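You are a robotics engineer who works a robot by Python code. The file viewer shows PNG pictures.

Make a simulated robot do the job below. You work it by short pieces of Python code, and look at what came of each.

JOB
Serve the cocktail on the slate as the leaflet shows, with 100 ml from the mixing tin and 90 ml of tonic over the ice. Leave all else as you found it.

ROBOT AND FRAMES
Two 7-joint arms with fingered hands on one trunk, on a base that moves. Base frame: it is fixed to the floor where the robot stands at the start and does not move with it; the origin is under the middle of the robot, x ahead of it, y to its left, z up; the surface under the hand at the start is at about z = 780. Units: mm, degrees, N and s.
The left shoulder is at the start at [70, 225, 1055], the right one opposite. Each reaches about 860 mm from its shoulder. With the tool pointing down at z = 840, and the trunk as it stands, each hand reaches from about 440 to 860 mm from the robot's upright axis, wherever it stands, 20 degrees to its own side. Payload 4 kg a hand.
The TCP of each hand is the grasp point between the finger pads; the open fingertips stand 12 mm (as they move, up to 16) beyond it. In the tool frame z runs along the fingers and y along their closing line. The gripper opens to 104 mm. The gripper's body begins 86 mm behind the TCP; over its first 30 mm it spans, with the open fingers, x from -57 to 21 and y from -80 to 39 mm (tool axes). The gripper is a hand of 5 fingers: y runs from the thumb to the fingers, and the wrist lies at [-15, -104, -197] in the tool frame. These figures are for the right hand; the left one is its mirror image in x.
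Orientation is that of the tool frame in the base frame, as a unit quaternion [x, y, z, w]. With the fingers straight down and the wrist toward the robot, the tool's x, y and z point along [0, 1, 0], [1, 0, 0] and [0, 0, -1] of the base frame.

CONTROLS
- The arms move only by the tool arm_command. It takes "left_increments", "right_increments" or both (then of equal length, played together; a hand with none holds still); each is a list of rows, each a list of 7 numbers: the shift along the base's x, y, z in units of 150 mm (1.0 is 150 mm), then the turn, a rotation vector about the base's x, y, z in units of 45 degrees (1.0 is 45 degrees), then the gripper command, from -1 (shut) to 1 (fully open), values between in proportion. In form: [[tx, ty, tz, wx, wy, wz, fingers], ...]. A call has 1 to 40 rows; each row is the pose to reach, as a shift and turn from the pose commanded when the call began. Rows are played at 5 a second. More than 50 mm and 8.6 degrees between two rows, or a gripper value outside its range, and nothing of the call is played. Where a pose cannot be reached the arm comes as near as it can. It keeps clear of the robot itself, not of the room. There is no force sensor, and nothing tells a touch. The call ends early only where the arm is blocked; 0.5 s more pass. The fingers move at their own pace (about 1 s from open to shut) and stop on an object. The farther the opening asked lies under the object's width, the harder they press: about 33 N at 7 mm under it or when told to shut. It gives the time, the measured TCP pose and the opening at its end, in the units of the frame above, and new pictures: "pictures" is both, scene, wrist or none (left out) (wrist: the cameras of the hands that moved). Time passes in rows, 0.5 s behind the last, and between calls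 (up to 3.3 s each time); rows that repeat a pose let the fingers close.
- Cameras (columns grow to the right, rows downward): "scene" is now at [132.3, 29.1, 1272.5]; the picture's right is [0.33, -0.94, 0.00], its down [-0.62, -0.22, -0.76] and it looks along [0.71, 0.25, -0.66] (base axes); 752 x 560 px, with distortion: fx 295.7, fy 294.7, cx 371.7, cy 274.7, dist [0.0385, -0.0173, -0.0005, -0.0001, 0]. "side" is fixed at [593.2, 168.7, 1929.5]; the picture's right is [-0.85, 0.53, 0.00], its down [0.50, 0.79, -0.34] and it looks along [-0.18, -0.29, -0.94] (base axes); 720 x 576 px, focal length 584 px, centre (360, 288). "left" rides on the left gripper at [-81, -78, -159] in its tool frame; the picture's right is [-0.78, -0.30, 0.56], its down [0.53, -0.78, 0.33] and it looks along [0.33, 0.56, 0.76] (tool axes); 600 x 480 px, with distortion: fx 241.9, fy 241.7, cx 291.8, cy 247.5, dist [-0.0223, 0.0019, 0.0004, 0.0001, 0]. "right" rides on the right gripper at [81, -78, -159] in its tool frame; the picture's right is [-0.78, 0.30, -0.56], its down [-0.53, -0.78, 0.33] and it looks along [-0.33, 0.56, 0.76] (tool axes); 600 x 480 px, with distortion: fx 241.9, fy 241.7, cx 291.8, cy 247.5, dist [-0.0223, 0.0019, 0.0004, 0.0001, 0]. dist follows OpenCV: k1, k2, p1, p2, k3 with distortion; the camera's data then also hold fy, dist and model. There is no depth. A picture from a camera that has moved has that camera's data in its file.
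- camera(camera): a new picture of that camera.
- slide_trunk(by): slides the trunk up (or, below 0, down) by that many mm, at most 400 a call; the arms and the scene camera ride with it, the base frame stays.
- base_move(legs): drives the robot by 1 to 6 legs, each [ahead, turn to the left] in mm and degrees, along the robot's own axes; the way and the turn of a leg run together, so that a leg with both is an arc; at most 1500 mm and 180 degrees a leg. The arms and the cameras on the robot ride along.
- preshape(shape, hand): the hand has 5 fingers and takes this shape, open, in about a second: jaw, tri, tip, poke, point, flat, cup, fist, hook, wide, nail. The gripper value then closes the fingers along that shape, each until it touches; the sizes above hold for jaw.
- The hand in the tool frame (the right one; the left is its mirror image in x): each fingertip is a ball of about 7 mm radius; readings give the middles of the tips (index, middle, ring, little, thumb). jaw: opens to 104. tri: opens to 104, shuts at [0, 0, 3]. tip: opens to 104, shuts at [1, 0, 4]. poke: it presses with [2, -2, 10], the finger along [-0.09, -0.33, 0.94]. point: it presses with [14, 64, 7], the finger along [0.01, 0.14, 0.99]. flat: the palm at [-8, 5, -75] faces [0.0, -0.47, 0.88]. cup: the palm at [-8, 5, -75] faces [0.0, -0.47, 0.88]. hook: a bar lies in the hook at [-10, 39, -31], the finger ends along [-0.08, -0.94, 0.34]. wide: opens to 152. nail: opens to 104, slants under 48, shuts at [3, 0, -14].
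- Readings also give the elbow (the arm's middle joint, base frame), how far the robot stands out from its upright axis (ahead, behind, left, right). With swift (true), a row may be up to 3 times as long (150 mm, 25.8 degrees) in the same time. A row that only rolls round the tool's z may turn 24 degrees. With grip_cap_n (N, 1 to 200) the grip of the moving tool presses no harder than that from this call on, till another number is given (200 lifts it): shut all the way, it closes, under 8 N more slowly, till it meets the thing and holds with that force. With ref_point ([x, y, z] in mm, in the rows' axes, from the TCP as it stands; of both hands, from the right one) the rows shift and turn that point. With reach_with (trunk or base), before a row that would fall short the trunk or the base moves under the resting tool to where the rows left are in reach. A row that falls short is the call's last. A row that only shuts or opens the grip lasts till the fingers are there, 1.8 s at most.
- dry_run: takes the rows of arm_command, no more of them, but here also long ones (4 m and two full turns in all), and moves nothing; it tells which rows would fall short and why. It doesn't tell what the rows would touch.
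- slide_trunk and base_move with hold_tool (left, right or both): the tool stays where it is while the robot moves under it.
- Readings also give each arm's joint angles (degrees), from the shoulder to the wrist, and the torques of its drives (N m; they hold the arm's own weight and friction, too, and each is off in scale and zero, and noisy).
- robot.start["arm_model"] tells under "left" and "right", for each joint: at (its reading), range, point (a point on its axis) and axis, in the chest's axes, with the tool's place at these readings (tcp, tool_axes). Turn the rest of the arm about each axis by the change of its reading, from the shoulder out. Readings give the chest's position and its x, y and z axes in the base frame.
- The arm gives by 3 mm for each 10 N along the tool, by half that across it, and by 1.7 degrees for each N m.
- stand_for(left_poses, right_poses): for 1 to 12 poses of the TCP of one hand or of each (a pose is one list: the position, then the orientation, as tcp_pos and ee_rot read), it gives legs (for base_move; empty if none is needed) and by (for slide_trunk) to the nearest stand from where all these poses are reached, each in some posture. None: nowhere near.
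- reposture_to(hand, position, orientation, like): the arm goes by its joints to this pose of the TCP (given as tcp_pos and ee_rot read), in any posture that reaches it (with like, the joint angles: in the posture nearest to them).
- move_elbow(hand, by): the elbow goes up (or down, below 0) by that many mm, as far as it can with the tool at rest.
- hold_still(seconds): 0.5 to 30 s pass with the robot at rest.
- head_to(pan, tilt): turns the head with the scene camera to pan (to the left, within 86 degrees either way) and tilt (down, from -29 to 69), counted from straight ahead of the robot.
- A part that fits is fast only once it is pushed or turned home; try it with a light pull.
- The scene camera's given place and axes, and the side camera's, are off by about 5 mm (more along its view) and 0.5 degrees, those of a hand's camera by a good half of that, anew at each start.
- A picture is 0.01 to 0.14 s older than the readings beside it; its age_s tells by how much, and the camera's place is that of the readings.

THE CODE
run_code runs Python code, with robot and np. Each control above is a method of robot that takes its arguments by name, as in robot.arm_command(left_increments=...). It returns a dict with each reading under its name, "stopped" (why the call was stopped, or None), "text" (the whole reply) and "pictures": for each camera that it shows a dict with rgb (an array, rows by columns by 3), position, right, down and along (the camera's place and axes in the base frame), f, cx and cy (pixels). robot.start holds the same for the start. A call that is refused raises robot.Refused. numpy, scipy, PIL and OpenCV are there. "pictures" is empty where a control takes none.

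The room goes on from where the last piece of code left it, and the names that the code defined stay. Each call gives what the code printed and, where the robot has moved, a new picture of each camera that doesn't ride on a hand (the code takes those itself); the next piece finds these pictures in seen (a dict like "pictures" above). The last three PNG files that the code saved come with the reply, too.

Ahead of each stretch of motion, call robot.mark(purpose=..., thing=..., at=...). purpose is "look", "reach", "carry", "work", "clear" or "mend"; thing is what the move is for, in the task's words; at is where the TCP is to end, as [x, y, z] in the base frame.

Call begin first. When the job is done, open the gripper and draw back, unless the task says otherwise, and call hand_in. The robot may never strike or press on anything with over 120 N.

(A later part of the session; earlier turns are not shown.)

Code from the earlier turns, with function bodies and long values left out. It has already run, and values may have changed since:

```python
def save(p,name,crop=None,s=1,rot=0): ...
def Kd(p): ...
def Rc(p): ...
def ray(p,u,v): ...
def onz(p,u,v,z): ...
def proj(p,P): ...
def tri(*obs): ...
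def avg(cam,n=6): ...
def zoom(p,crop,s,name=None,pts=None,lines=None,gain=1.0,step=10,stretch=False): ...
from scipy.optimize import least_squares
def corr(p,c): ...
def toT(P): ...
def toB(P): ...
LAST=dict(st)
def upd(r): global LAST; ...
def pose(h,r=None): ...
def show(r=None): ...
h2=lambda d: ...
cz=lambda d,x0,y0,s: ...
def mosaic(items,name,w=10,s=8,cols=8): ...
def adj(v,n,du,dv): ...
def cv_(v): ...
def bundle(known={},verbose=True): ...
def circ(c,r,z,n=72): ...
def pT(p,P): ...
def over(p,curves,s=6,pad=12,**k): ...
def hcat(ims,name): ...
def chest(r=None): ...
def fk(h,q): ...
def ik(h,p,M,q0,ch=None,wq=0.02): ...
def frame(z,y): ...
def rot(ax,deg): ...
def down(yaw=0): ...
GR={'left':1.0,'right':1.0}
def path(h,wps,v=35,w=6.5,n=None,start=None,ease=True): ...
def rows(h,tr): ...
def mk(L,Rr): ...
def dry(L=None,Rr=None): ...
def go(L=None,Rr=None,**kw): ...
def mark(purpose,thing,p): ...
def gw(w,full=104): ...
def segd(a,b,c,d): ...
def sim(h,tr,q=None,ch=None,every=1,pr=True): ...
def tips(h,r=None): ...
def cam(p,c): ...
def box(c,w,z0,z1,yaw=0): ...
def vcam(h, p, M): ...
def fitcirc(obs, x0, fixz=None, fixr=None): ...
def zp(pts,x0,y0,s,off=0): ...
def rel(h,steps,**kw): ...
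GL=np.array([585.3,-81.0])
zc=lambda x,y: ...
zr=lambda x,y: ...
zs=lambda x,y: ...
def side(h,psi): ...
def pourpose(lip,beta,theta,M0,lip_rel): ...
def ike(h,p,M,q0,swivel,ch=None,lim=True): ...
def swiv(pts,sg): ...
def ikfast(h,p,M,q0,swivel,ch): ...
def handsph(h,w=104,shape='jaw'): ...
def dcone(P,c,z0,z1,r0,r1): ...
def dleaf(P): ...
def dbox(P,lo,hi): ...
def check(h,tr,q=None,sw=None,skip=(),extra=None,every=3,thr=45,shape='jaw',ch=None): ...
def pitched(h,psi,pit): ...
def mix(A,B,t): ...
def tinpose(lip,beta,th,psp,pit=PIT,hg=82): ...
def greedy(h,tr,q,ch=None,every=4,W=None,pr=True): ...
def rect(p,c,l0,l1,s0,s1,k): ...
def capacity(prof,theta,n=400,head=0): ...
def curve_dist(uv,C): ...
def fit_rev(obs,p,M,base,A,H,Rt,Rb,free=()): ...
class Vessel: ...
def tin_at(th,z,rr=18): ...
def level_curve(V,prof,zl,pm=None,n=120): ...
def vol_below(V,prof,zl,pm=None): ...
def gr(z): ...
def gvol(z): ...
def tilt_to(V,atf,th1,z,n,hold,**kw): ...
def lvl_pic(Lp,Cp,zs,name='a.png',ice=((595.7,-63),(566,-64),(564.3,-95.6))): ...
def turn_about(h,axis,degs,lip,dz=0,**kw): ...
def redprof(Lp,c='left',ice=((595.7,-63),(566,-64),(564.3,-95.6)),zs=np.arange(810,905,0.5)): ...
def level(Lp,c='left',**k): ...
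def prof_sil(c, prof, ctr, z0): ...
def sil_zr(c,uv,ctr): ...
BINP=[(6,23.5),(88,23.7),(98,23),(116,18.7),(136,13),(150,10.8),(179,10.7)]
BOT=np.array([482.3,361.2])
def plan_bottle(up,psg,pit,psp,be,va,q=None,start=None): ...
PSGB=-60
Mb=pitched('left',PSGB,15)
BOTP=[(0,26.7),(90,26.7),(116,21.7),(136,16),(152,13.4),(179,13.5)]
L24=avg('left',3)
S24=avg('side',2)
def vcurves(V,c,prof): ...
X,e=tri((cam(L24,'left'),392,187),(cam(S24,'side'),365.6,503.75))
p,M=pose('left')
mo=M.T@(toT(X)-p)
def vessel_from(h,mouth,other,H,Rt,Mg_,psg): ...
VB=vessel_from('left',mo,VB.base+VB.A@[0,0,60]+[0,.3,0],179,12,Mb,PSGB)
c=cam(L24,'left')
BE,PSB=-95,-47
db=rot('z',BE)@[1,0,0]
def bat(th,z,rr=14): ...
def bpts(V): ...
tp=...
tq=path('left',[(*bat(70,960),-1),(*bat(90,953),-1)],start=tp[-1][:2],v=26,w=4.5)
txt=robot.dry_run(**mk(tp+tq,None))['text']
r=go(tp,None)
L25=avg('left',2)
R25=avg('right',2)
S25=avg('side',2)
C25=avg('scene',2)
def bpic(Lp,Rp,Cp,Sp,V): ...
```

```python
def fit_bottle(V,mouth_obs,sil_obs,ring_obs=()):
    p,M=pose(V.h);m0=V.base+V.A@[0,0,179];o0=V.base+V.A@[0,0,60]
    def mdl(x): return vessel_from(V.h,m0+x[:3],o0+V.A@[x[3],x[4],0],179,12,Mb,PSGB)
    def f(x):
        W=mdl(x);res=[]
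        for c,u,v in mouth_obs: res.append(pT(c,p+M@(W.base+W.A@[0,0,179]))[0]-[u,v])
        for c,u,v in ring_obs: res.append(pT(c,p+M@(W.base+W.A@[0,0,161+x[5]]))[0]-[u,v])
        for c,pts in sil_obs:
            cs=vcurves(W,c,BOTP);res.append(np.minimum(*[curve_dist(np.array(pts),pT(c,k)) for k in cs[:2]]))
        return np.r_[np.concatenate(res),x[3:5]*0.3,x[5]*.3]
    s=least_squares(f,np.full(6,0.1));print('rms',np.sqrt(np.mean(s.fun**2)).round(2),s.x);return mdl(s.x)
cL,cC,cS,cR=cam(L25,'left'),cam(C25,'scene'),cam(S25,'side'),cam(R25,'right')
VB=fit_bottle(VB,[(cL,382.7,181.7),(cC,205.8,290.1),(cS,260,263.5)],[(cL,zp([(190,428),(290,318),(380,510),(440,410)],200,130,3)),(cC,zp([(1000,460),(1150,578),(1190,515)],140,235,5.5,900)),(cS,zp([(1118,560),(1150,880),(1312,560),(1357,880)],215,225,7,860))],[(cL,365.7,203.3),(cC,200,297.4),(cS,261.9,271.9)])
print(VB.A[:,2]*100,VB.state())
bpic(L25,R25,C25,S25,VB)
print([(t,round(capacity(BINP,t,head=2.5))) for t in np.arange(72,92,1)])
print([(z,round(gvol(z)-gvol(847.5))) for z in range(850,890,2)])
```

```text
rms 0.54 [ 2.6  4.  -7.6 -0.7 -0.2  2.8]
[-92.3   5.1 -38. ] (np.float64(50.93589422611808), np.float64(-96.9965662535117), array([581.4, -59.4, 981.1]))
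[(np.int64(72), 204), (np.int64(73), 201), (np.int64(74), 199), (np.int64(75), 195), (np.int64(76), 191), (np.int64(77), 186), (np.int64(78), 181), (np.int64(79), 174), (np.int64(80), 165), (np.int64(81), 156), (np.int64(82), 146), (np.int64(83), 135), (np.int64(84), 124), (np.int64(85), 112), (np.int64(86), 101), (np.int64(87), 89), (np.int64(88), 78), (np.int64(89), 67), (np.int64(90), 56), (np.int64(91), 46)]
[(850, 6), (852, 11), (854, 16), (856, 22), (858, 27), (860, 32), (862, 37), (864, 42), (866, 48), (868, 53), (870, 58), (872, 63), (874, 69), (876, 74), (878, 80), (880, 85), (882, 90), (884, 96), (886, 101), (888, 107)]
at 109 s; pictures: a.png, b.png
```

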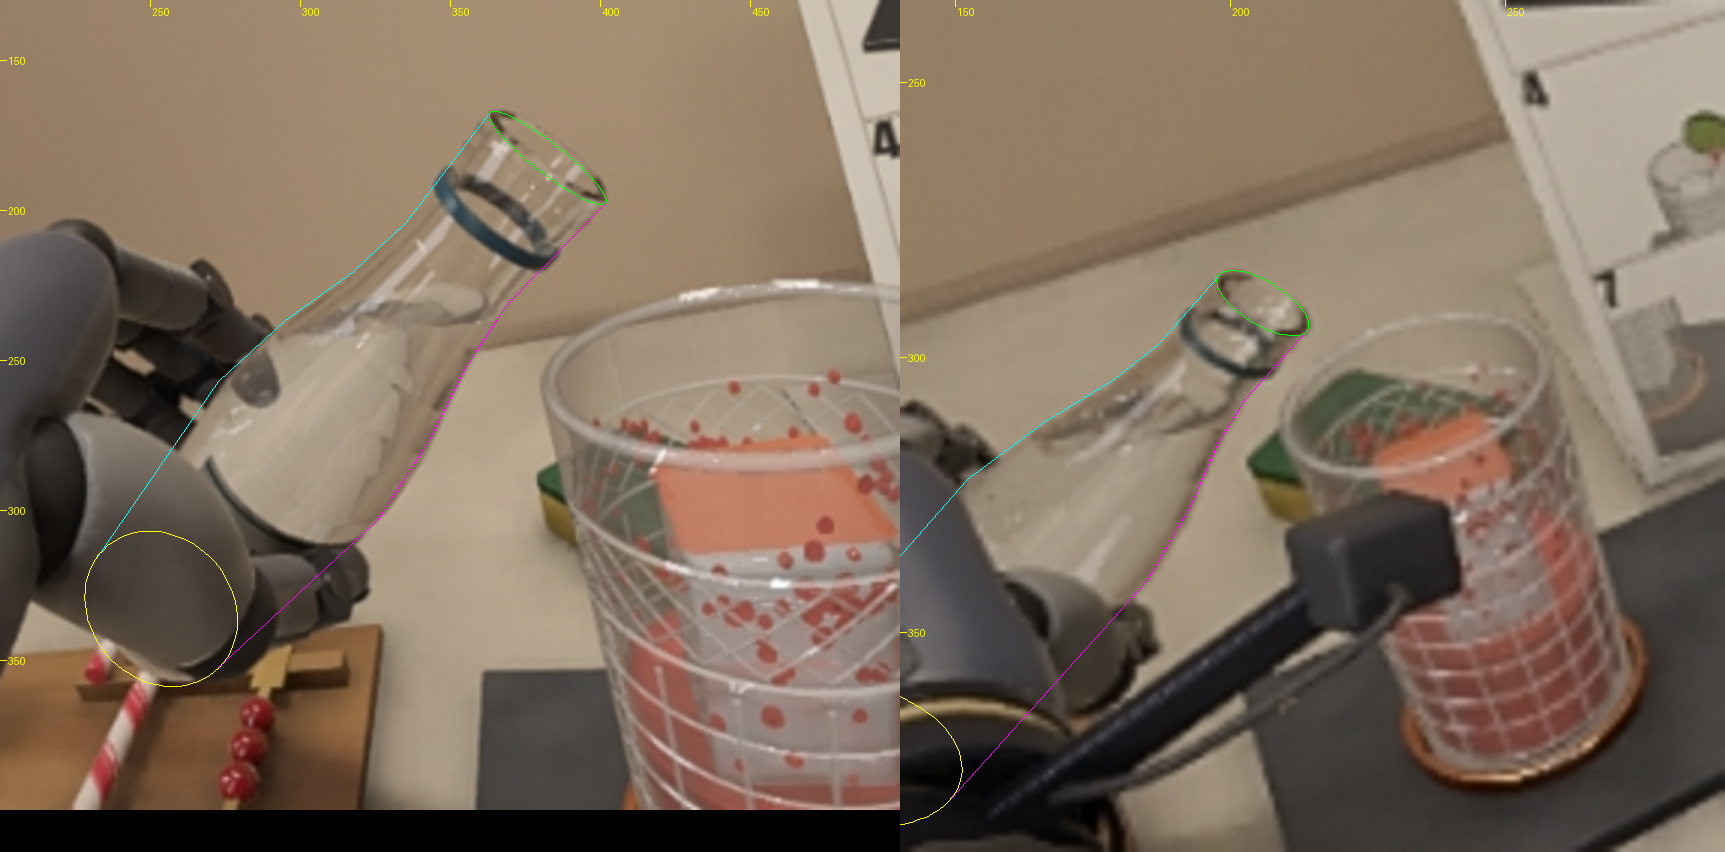

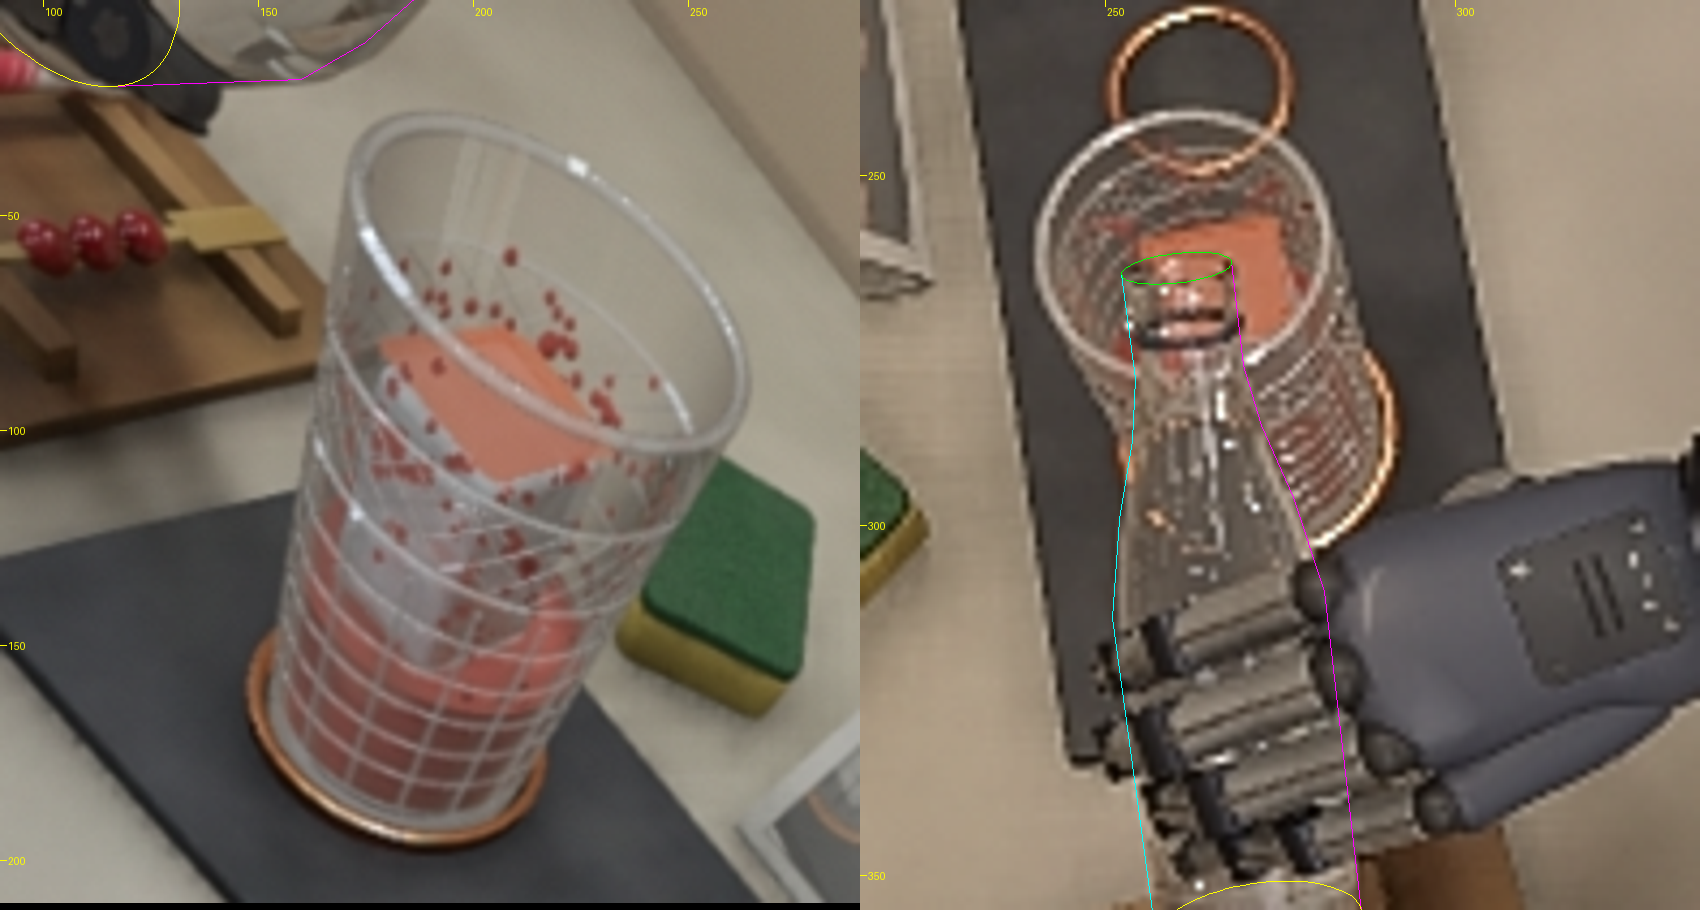

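```python
BE=-96;db=rot('z',BE)@[1,0,0]
tq=[(*bat(th,z,17),-1) for th,z in((53,978),(57,973),(61,968),(65,964),(68.5,961),(71.5,959),(74,957.5),(76,956.5),(77.5,956),(79,955.5),(80,955),(81,955))];tq+=[tq[-1]]*6
check('left',tq,sw=45,every=0,skip=('bottle',),extra=bpts(VB))
print(robot.dry_run(**mk(tq+[(*bat(86,954,17),-1),(*bat(91,954,17),-1)],None))['text'])
mark('work','tonic',tq[-1][0])
r=go(tq,None);print(VB.state())
L26=robot.camera(camera='left')['pictures']['left'];R26=robot.camera(camera='right')['pictures']['right'];C26=robot.camera(camera='scene')['pictures']['scene'];S26=robot.camera(camera='side')['pictures']['side']
c=cam(L26,'left')
hcat([zoom(L26,(250,130,560,440),3,lines=[pT(c,x) for x in vcurves(VB,c,BOTP)],step=50),zoom(R26,(120,0,290,210),4.4,step=50)],'a.png')
```

```text
worst {'glass': (7, 10)}
every row is in reach
left fingertips at the last pose, as now bent (base frame): [[594.0, -188.0, 980.0], [598.0, -171.0, 987.0], [597.0, -156.0, 994.0], [595.0, -145.0, 1012.0], [563.0, -165.0, 941.0]]
left err [0.7 0.4 0.3] [ 0.1 -0.   0.3]
t 112.6 base [0.8, -0.6, -20.3] chest [0.5, -0.3, 1048.5]
left [599.1  39.7 945.5] z [0.73, 0.21, -0.65] y [0.66, 0.0, 0.75] w 35.8 jaw q [53.4, 14.4, -62.2, 114.3, -27.0, -94.9, 54.8] el [336.4 290.3 861.2]
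right [ 505.5 -256.6  914.8] z [-0.0, 0.0, -1.0] y [0.94, 0.34, -0.0] w 99.1 jaw q [52.8, 57.5, -30.9, 119.7, -112.9, 88.8, -154.1] el [ 228.9 -496.9  951.9]
(np.float64(81.07120494961656), np.float64(-95.75614717479034), array([588.2, -63.7, 955.1]))
at 113 s; pictures: scene, side, a.png
```

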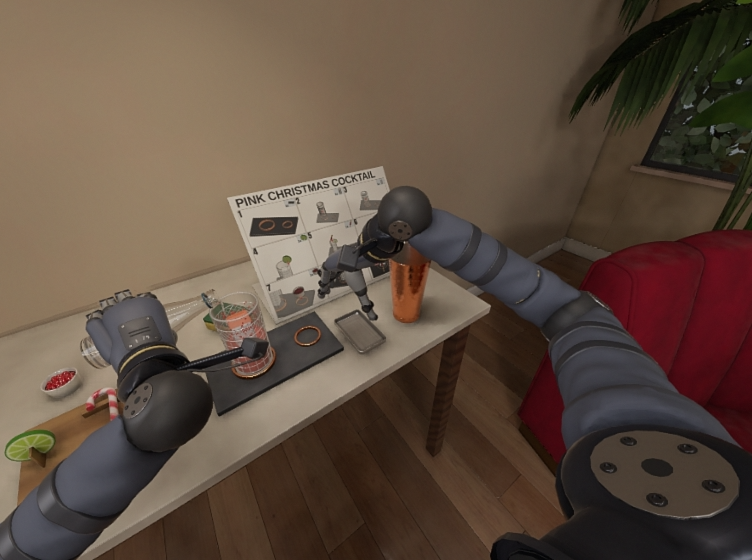

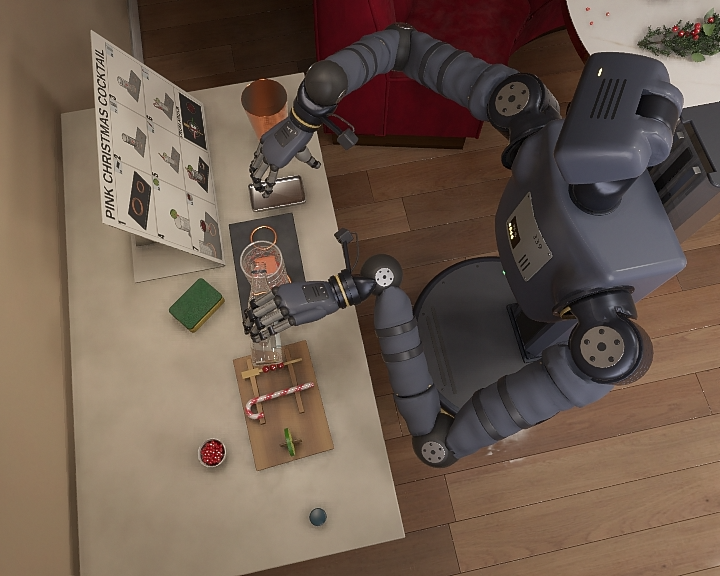

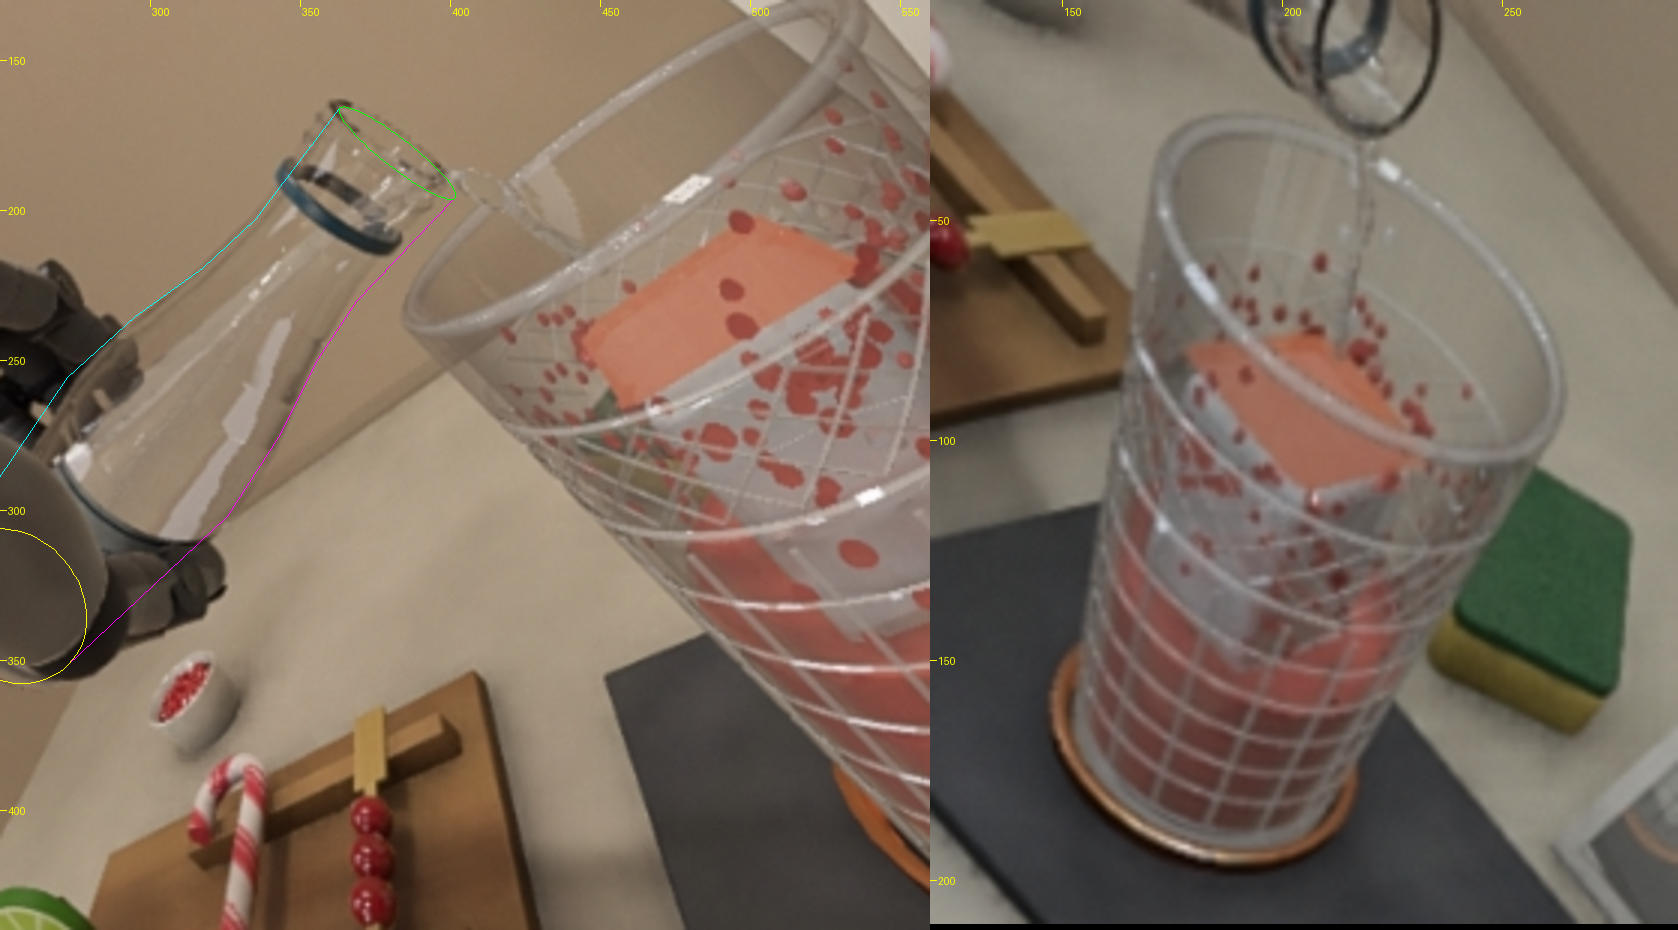

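```python
ICER=((566,-64),(564.3,-95.6),(596.3,-95.1));ICEL=((595.7,-63),(566,-64),(564.3,-95.6))
def lvl2(zs,name='a.png'):
    Lp=robot.camera(camera='left')['pictures']['left'];Rp=robot.camera(camera='right')['pictures']['right']
    print('right',level(Rp,'right',ice=ICER,zs=np.arange(830,900,.5)),'left',level(Lp,'left',ice=ICEL,zs=np.arange(845,900,.5))[1])
    cs=[np.array([[*c,z] for c in ICER]) for z in zs];cl=[np.array([[*c,z] for c in ICEL]) for z in zs]
    hcat([zoom(Lp,(370,130,600,400),3.4,lines=[pT(cam(Lp,'left'),c) for c in cl],step=50),zoom(Rp,(140,10,280,200),5,lines=[pT(cam(Rp,'right'),c) for c in cs],step=50)],name)
    return Lp,Rp
L27,R27=lvl2([850,860,870])
```

```text
right [np.float64(855.0), np.float64(858.0)] left 861.5
at 116 s; pictures: a.png
```

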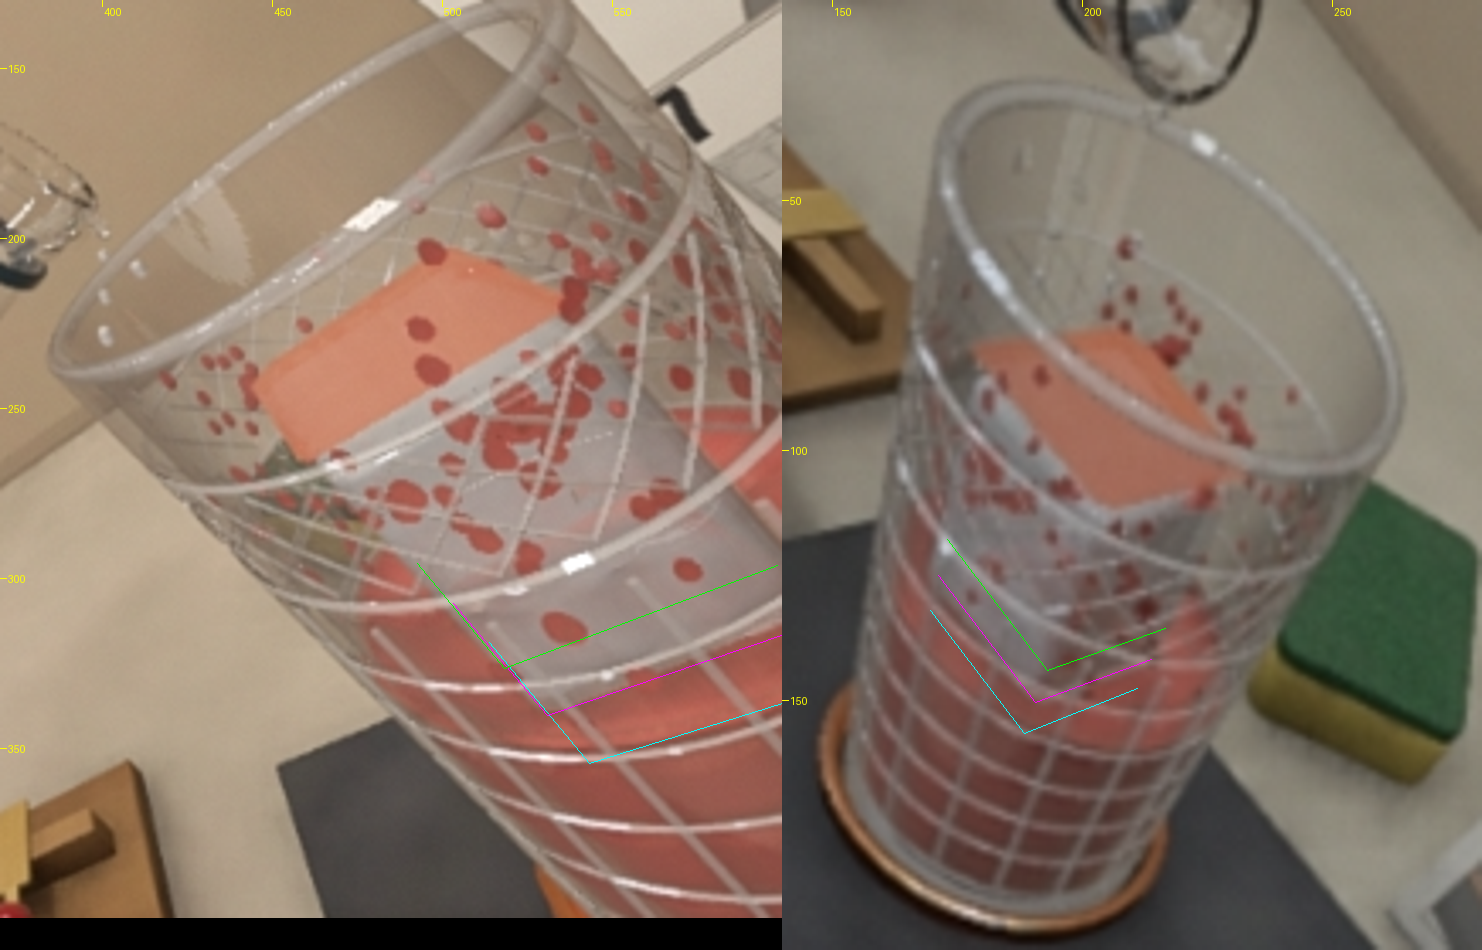

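```python
print('left baseline',level(L25,'left',ice=ICEL,zs=np.arange(835,900,.5)))
def turn_about(h,axis,degs,lip,sh=(0,0,0),**kw):
    p,M=pose(h);rw=[]
    for i,a in enumerate(degs):
        Q=rot(axis,a);q=lip+Q@(p-lip)+np.array(sh)*min(1,(i+1)/3)
        rw.append([*map(float,toB(q-p)/150),*map(float,toB(np.array(axis)*a)/45),float(GR[h])])
    return upd(robot.arm_command(**{h+'_increments':rw},**kw))
axB=np.cross([0,0,1],db)
r=turn_about('left',axB,[0.8,1.6,2.4,3.2,4.0]+[4.0]*10,VB.state()[2],sh=(-2,-5,0));print(VB.state(),r['time_s'])
L28,R28=lvl2([860,870,880])
```

```text
left baseline [np.float64(848.0), np.float64(850.0)]
(np.float64(85.07378502780658), np.float64(-95.71008317649788), array([587. , -68. , 955.2])) 122.9
right [np.float64(869.0), np.float64(869.5)] left 874.0
at 123 s; pictures: scene, side, a.png
```

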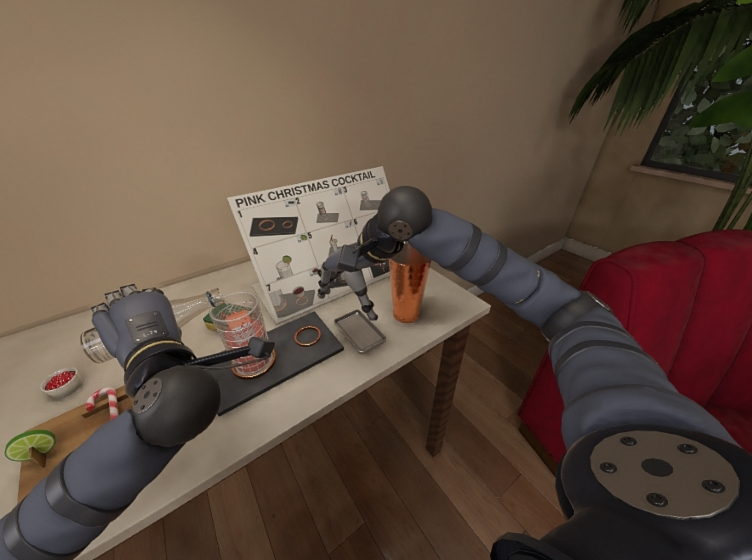

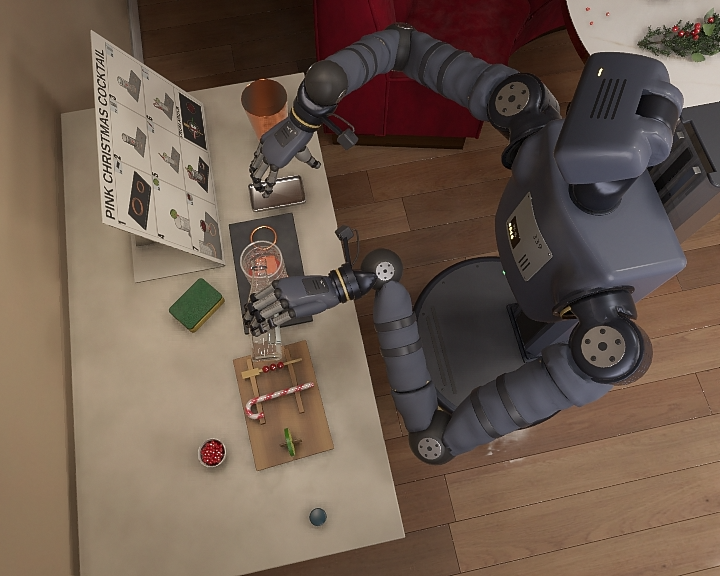

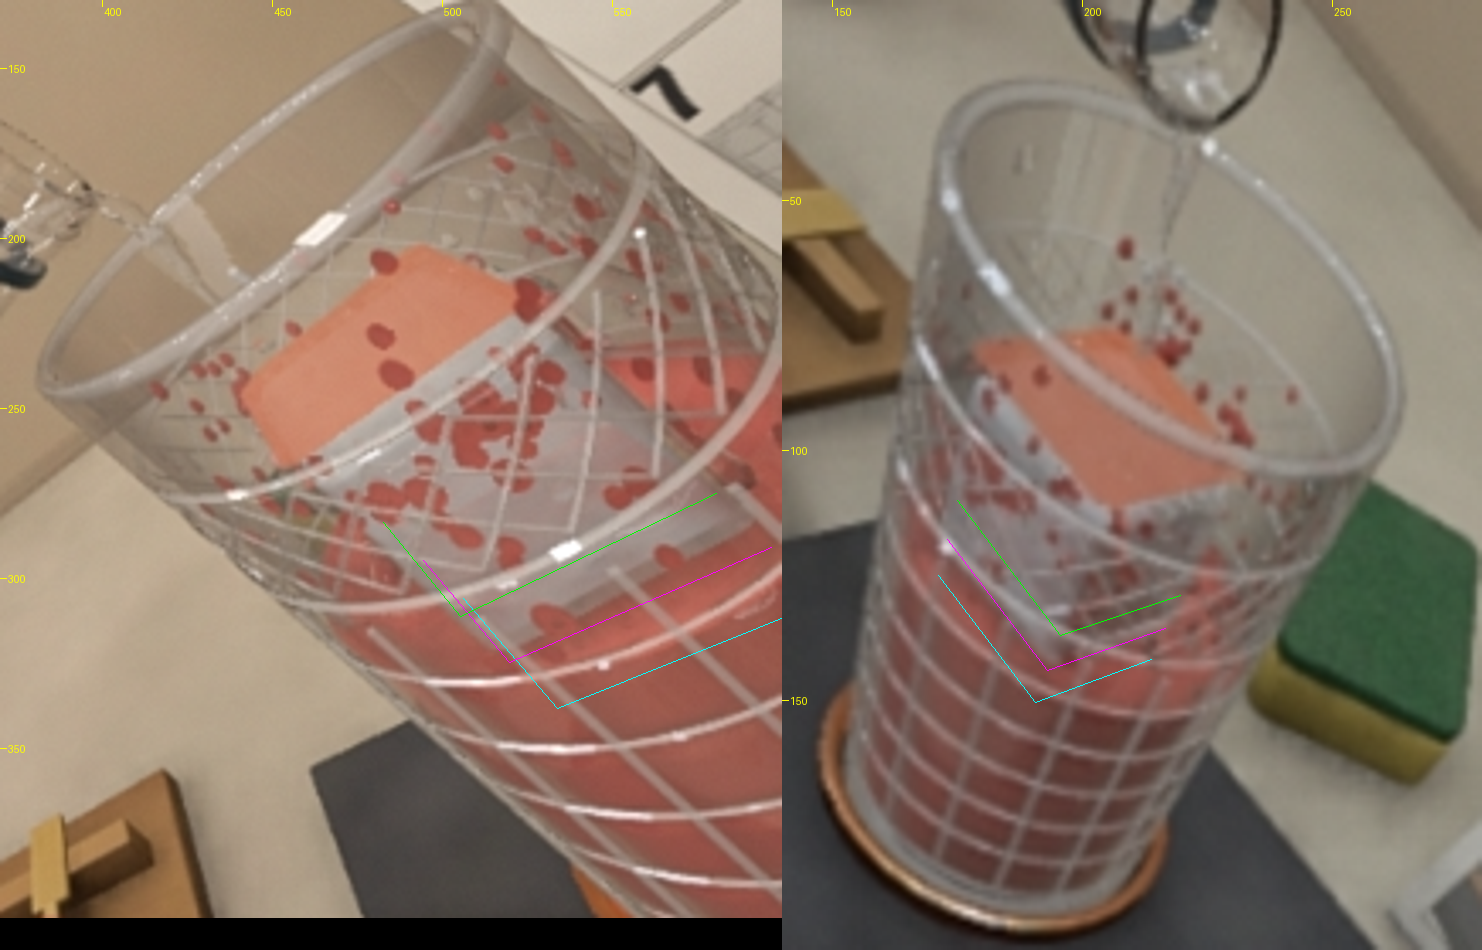

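```python
L29,R29=lvl2([870,880,890])
```

```text
right [np.float64(872.0), np.float64(872.5)] left 877.0
at 127 s; pictures: a.png
```

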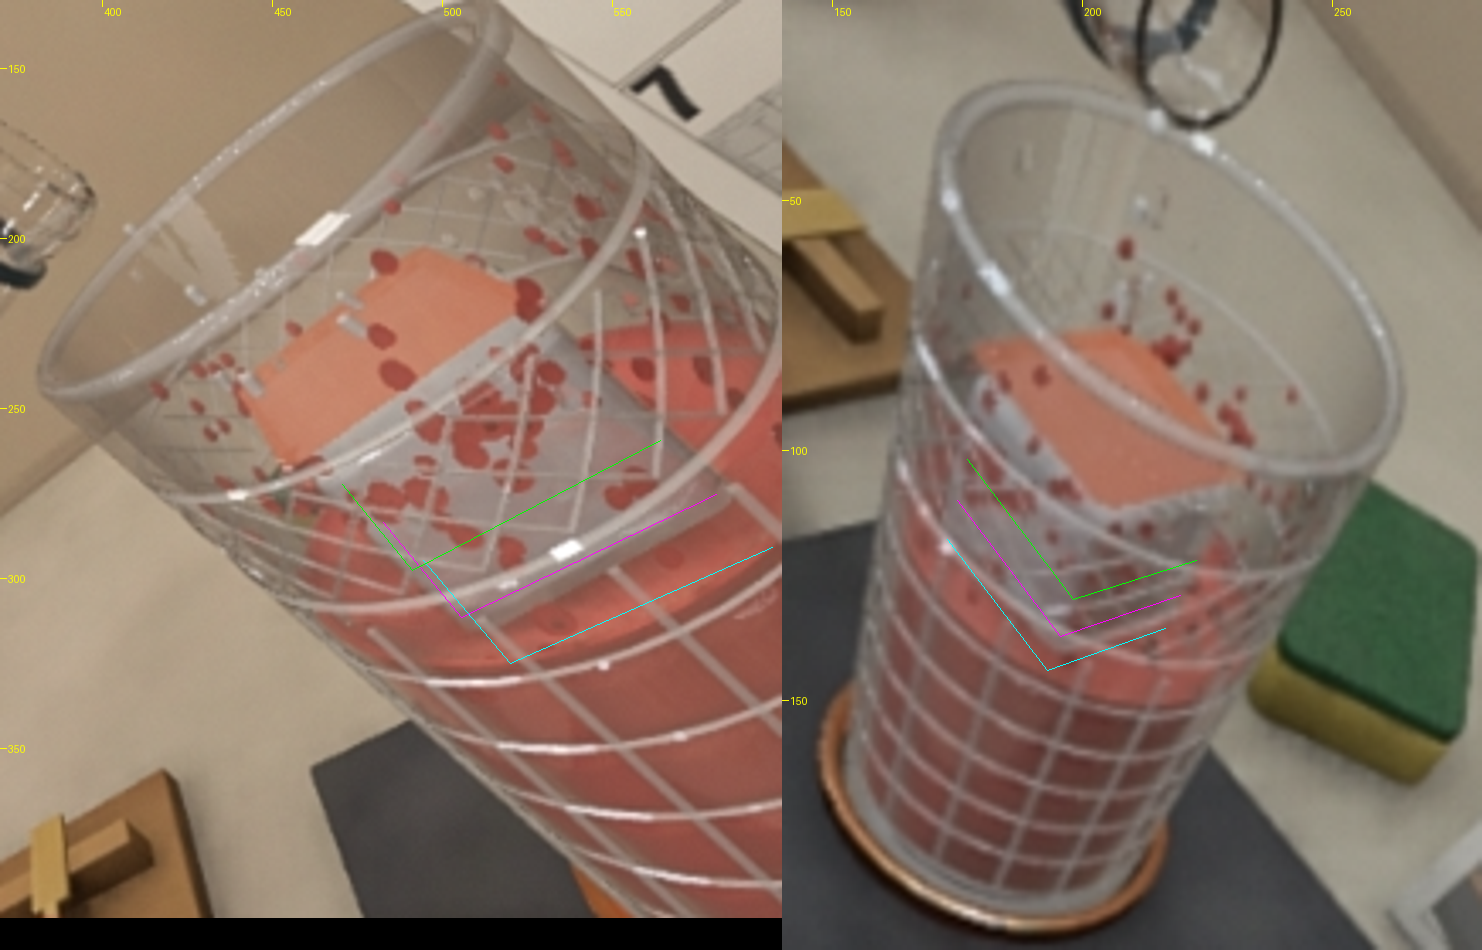

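```python
r=turn_about('left',axB,[0.7,1.3,1.9]+[1.9]*9,VB.state()[2]);print(VB.state(),r['time_s'])
L30,R30=lvl2([870,880,890])
```

```text
(np.float64(87.04232728065611), np.float64(-95.78318172025804), array([586.9, -68.6, 954.9])) 132.5
right [np.float64(896.0), np.float64(879.5)] left 880.0
at 133 s; pictures: scene, side, a.png
```

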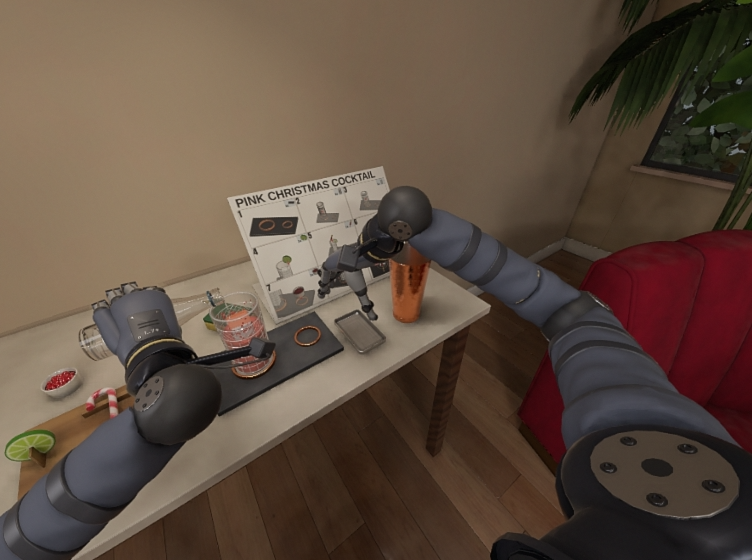

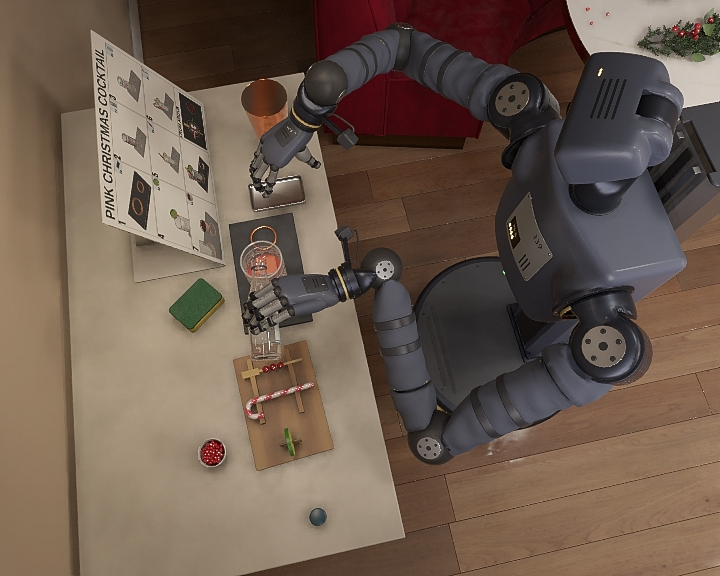

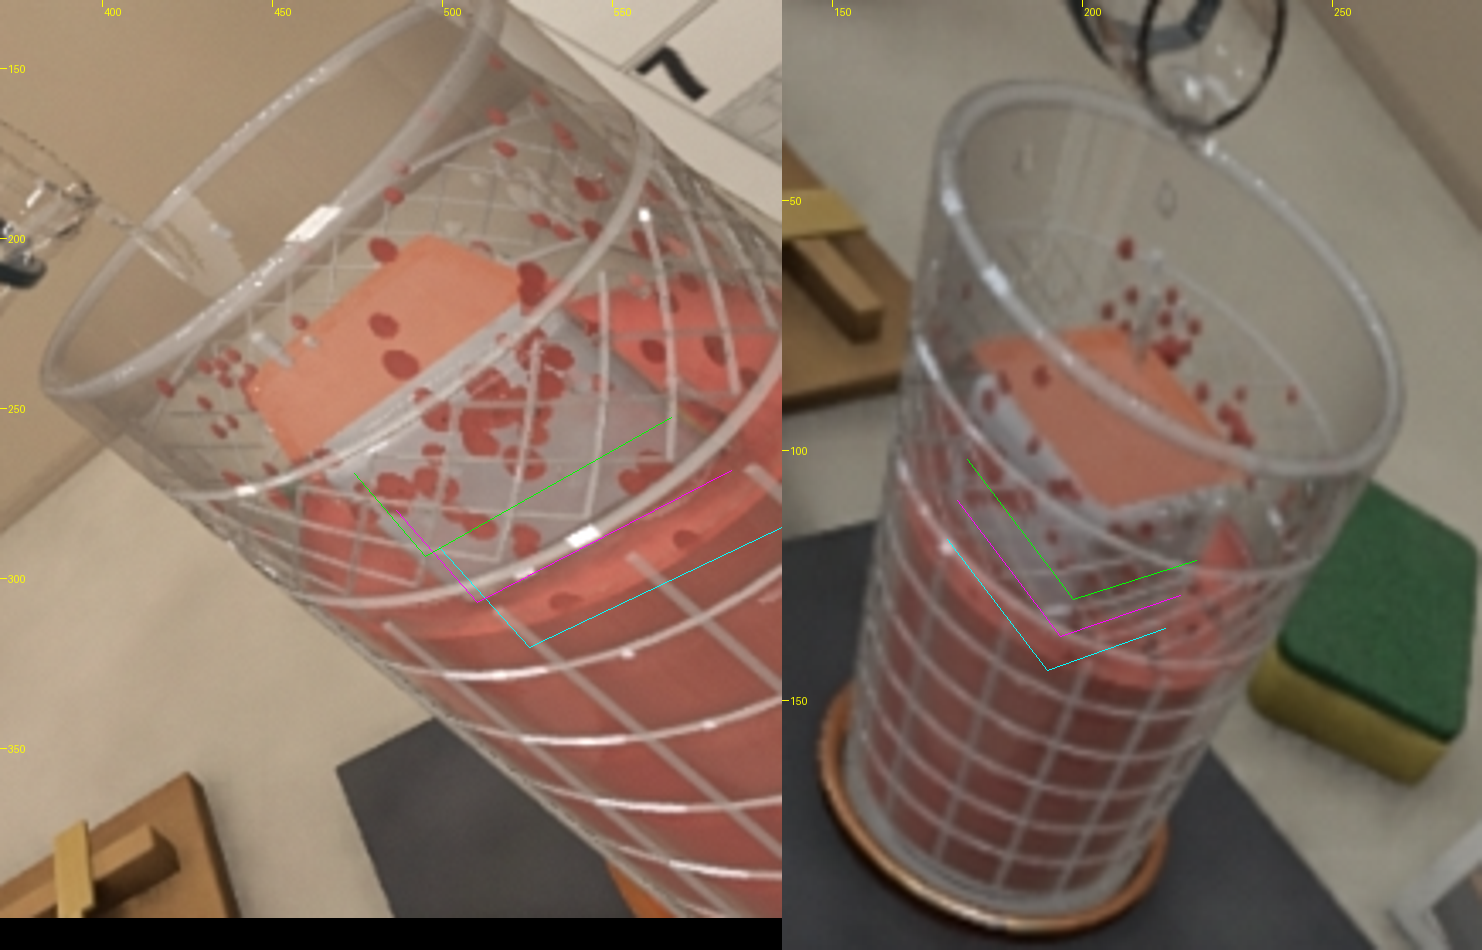

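```python
pS,MS=VB.stand([*BOT,779.5],PSGB)
mark('carry','tonic',pS)
wp=[(*bat(76,956.5,13),-1),(*bat(62,966,15),-1),(*bat(48,983,24),-1),(*bat(30,1022,70),-1),(*VB.at([565,200,1062],BE,8,-57),-1),(*VB.at([515,315,1030],BE,2,-60),-1),(pS+[2,-3,32],MS,-1),(pS+[0,0,11],MS,-1)]
tb_=path('left',wp,v=28,w=5.5)
print(greedy('left',tb_,LAST['left_joint angles'],every=6)[1]);check('left',tb_,sw=40,every=0,skip=('bottle',),extra=bpts(VB))
txt=robot.dry_run(**mk(tb_,None))['text'];print(txt)
if 'every row' in txt:
    r=go(tb_,None)
    L31=avg('left',2);R31=avg('right',3);C31=avg('scene',3);S31=avg('side',2)
    print('right',level(R31,'right',ice=ICER,zs=np.arange(865,893,.5)),'scene',level(C31,'scene',zs=np.arange(865,893,.5))[1])
    c=cam(L31,'left');cS=cam(S31,'side')
    hcat([zoom(L31,(200,140,460,400),3.5,lines=[pT(c,x) for x in vcurves(VB,c,BOTP)],step=50),zoom(S31,(330,465,410,545),8,lines=[pT(cS,x) for x in vcurves(VB,cS,BOTP)[2:]])],'a.png')
    cs=[circ(GL,gr(z),z) for z in(882,)]
    hcat([zoom(R31,(120,10,300,220),4.5,lines=[pT(cam(R31,'right'),c) for c in cs],step=50),zoom(C31,(195,285,290,390),9,lines=[pT(cam(C31,'scene'),c) for c in cs])],'b.png')
```

```text
0 [ 55.  13. -64. 114. -28. -96.  51.] sw 53 mg 19 el [343. 284. 871.]
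6 [ 45.  12. -54. 115. -25. -90.  72.] sw 42 mg 25 el [307. 280. 824.]
12 [ 36.  18. -34. 124.  -6. -81.  86.] sw 33 mg 20 el [270. 315. 801.]
18 [ 18.  41.   1. 128.  40. -62.  81.] sw 39 mg 16 el [165. 444. 820.]
24 [-17.  41.  32. 122.  77. -47.  49.] sw 46 mg 22 el [ 14. 450. 813.]
26 [-19.  39.  32. 120.  79. -45.  45.] sw 46 mg 24 el [  7. 441. 807.]
14.905753046351464
worst {'glass': (6, 3), 'table': (10, 26), 'lime': (25, 19)}
every row is in reach
left fingertips at the last pose, as now bent (base frame): [[604.0, 165.0, 872.0], [604.0, 172.0, 855.0], [602.0, 182.0, 842.0], [609.0, 200.0, 833.0], [549.0, 158.0, 867.0]]
left err [0.2 1.2 0.2] [0.1 0.1 0. ]
t 138.7 base [0.8, -0.6, -20.3] chest [0.4, 0.1, 1048.3]
left [481.3 357.3 865.4] z [0.48, -0.79, -0.38] y [0.87, 0.5, 0.05] w 35.5 jaw q [-18.7, 39.2, 31.8, 120.7, 78.5, -45.6, 45.0] el [  9.5 442.1 807.7]
right [ 505.3 -256.3  915. ] z [-0.0, 0.0, -1.0] y [0.94, 0.34, -0.0] w 99.1 jaw q [52.9, 57.5, -30.9, 119.7, -112.9, 88.8, -154.1] el [ 228.9 -496.9  951.9]
right [np.float64(880.5), np.float64(880.0)] scene 876.5
at 139 s; pictures: scene, side, a.png, b.png
```

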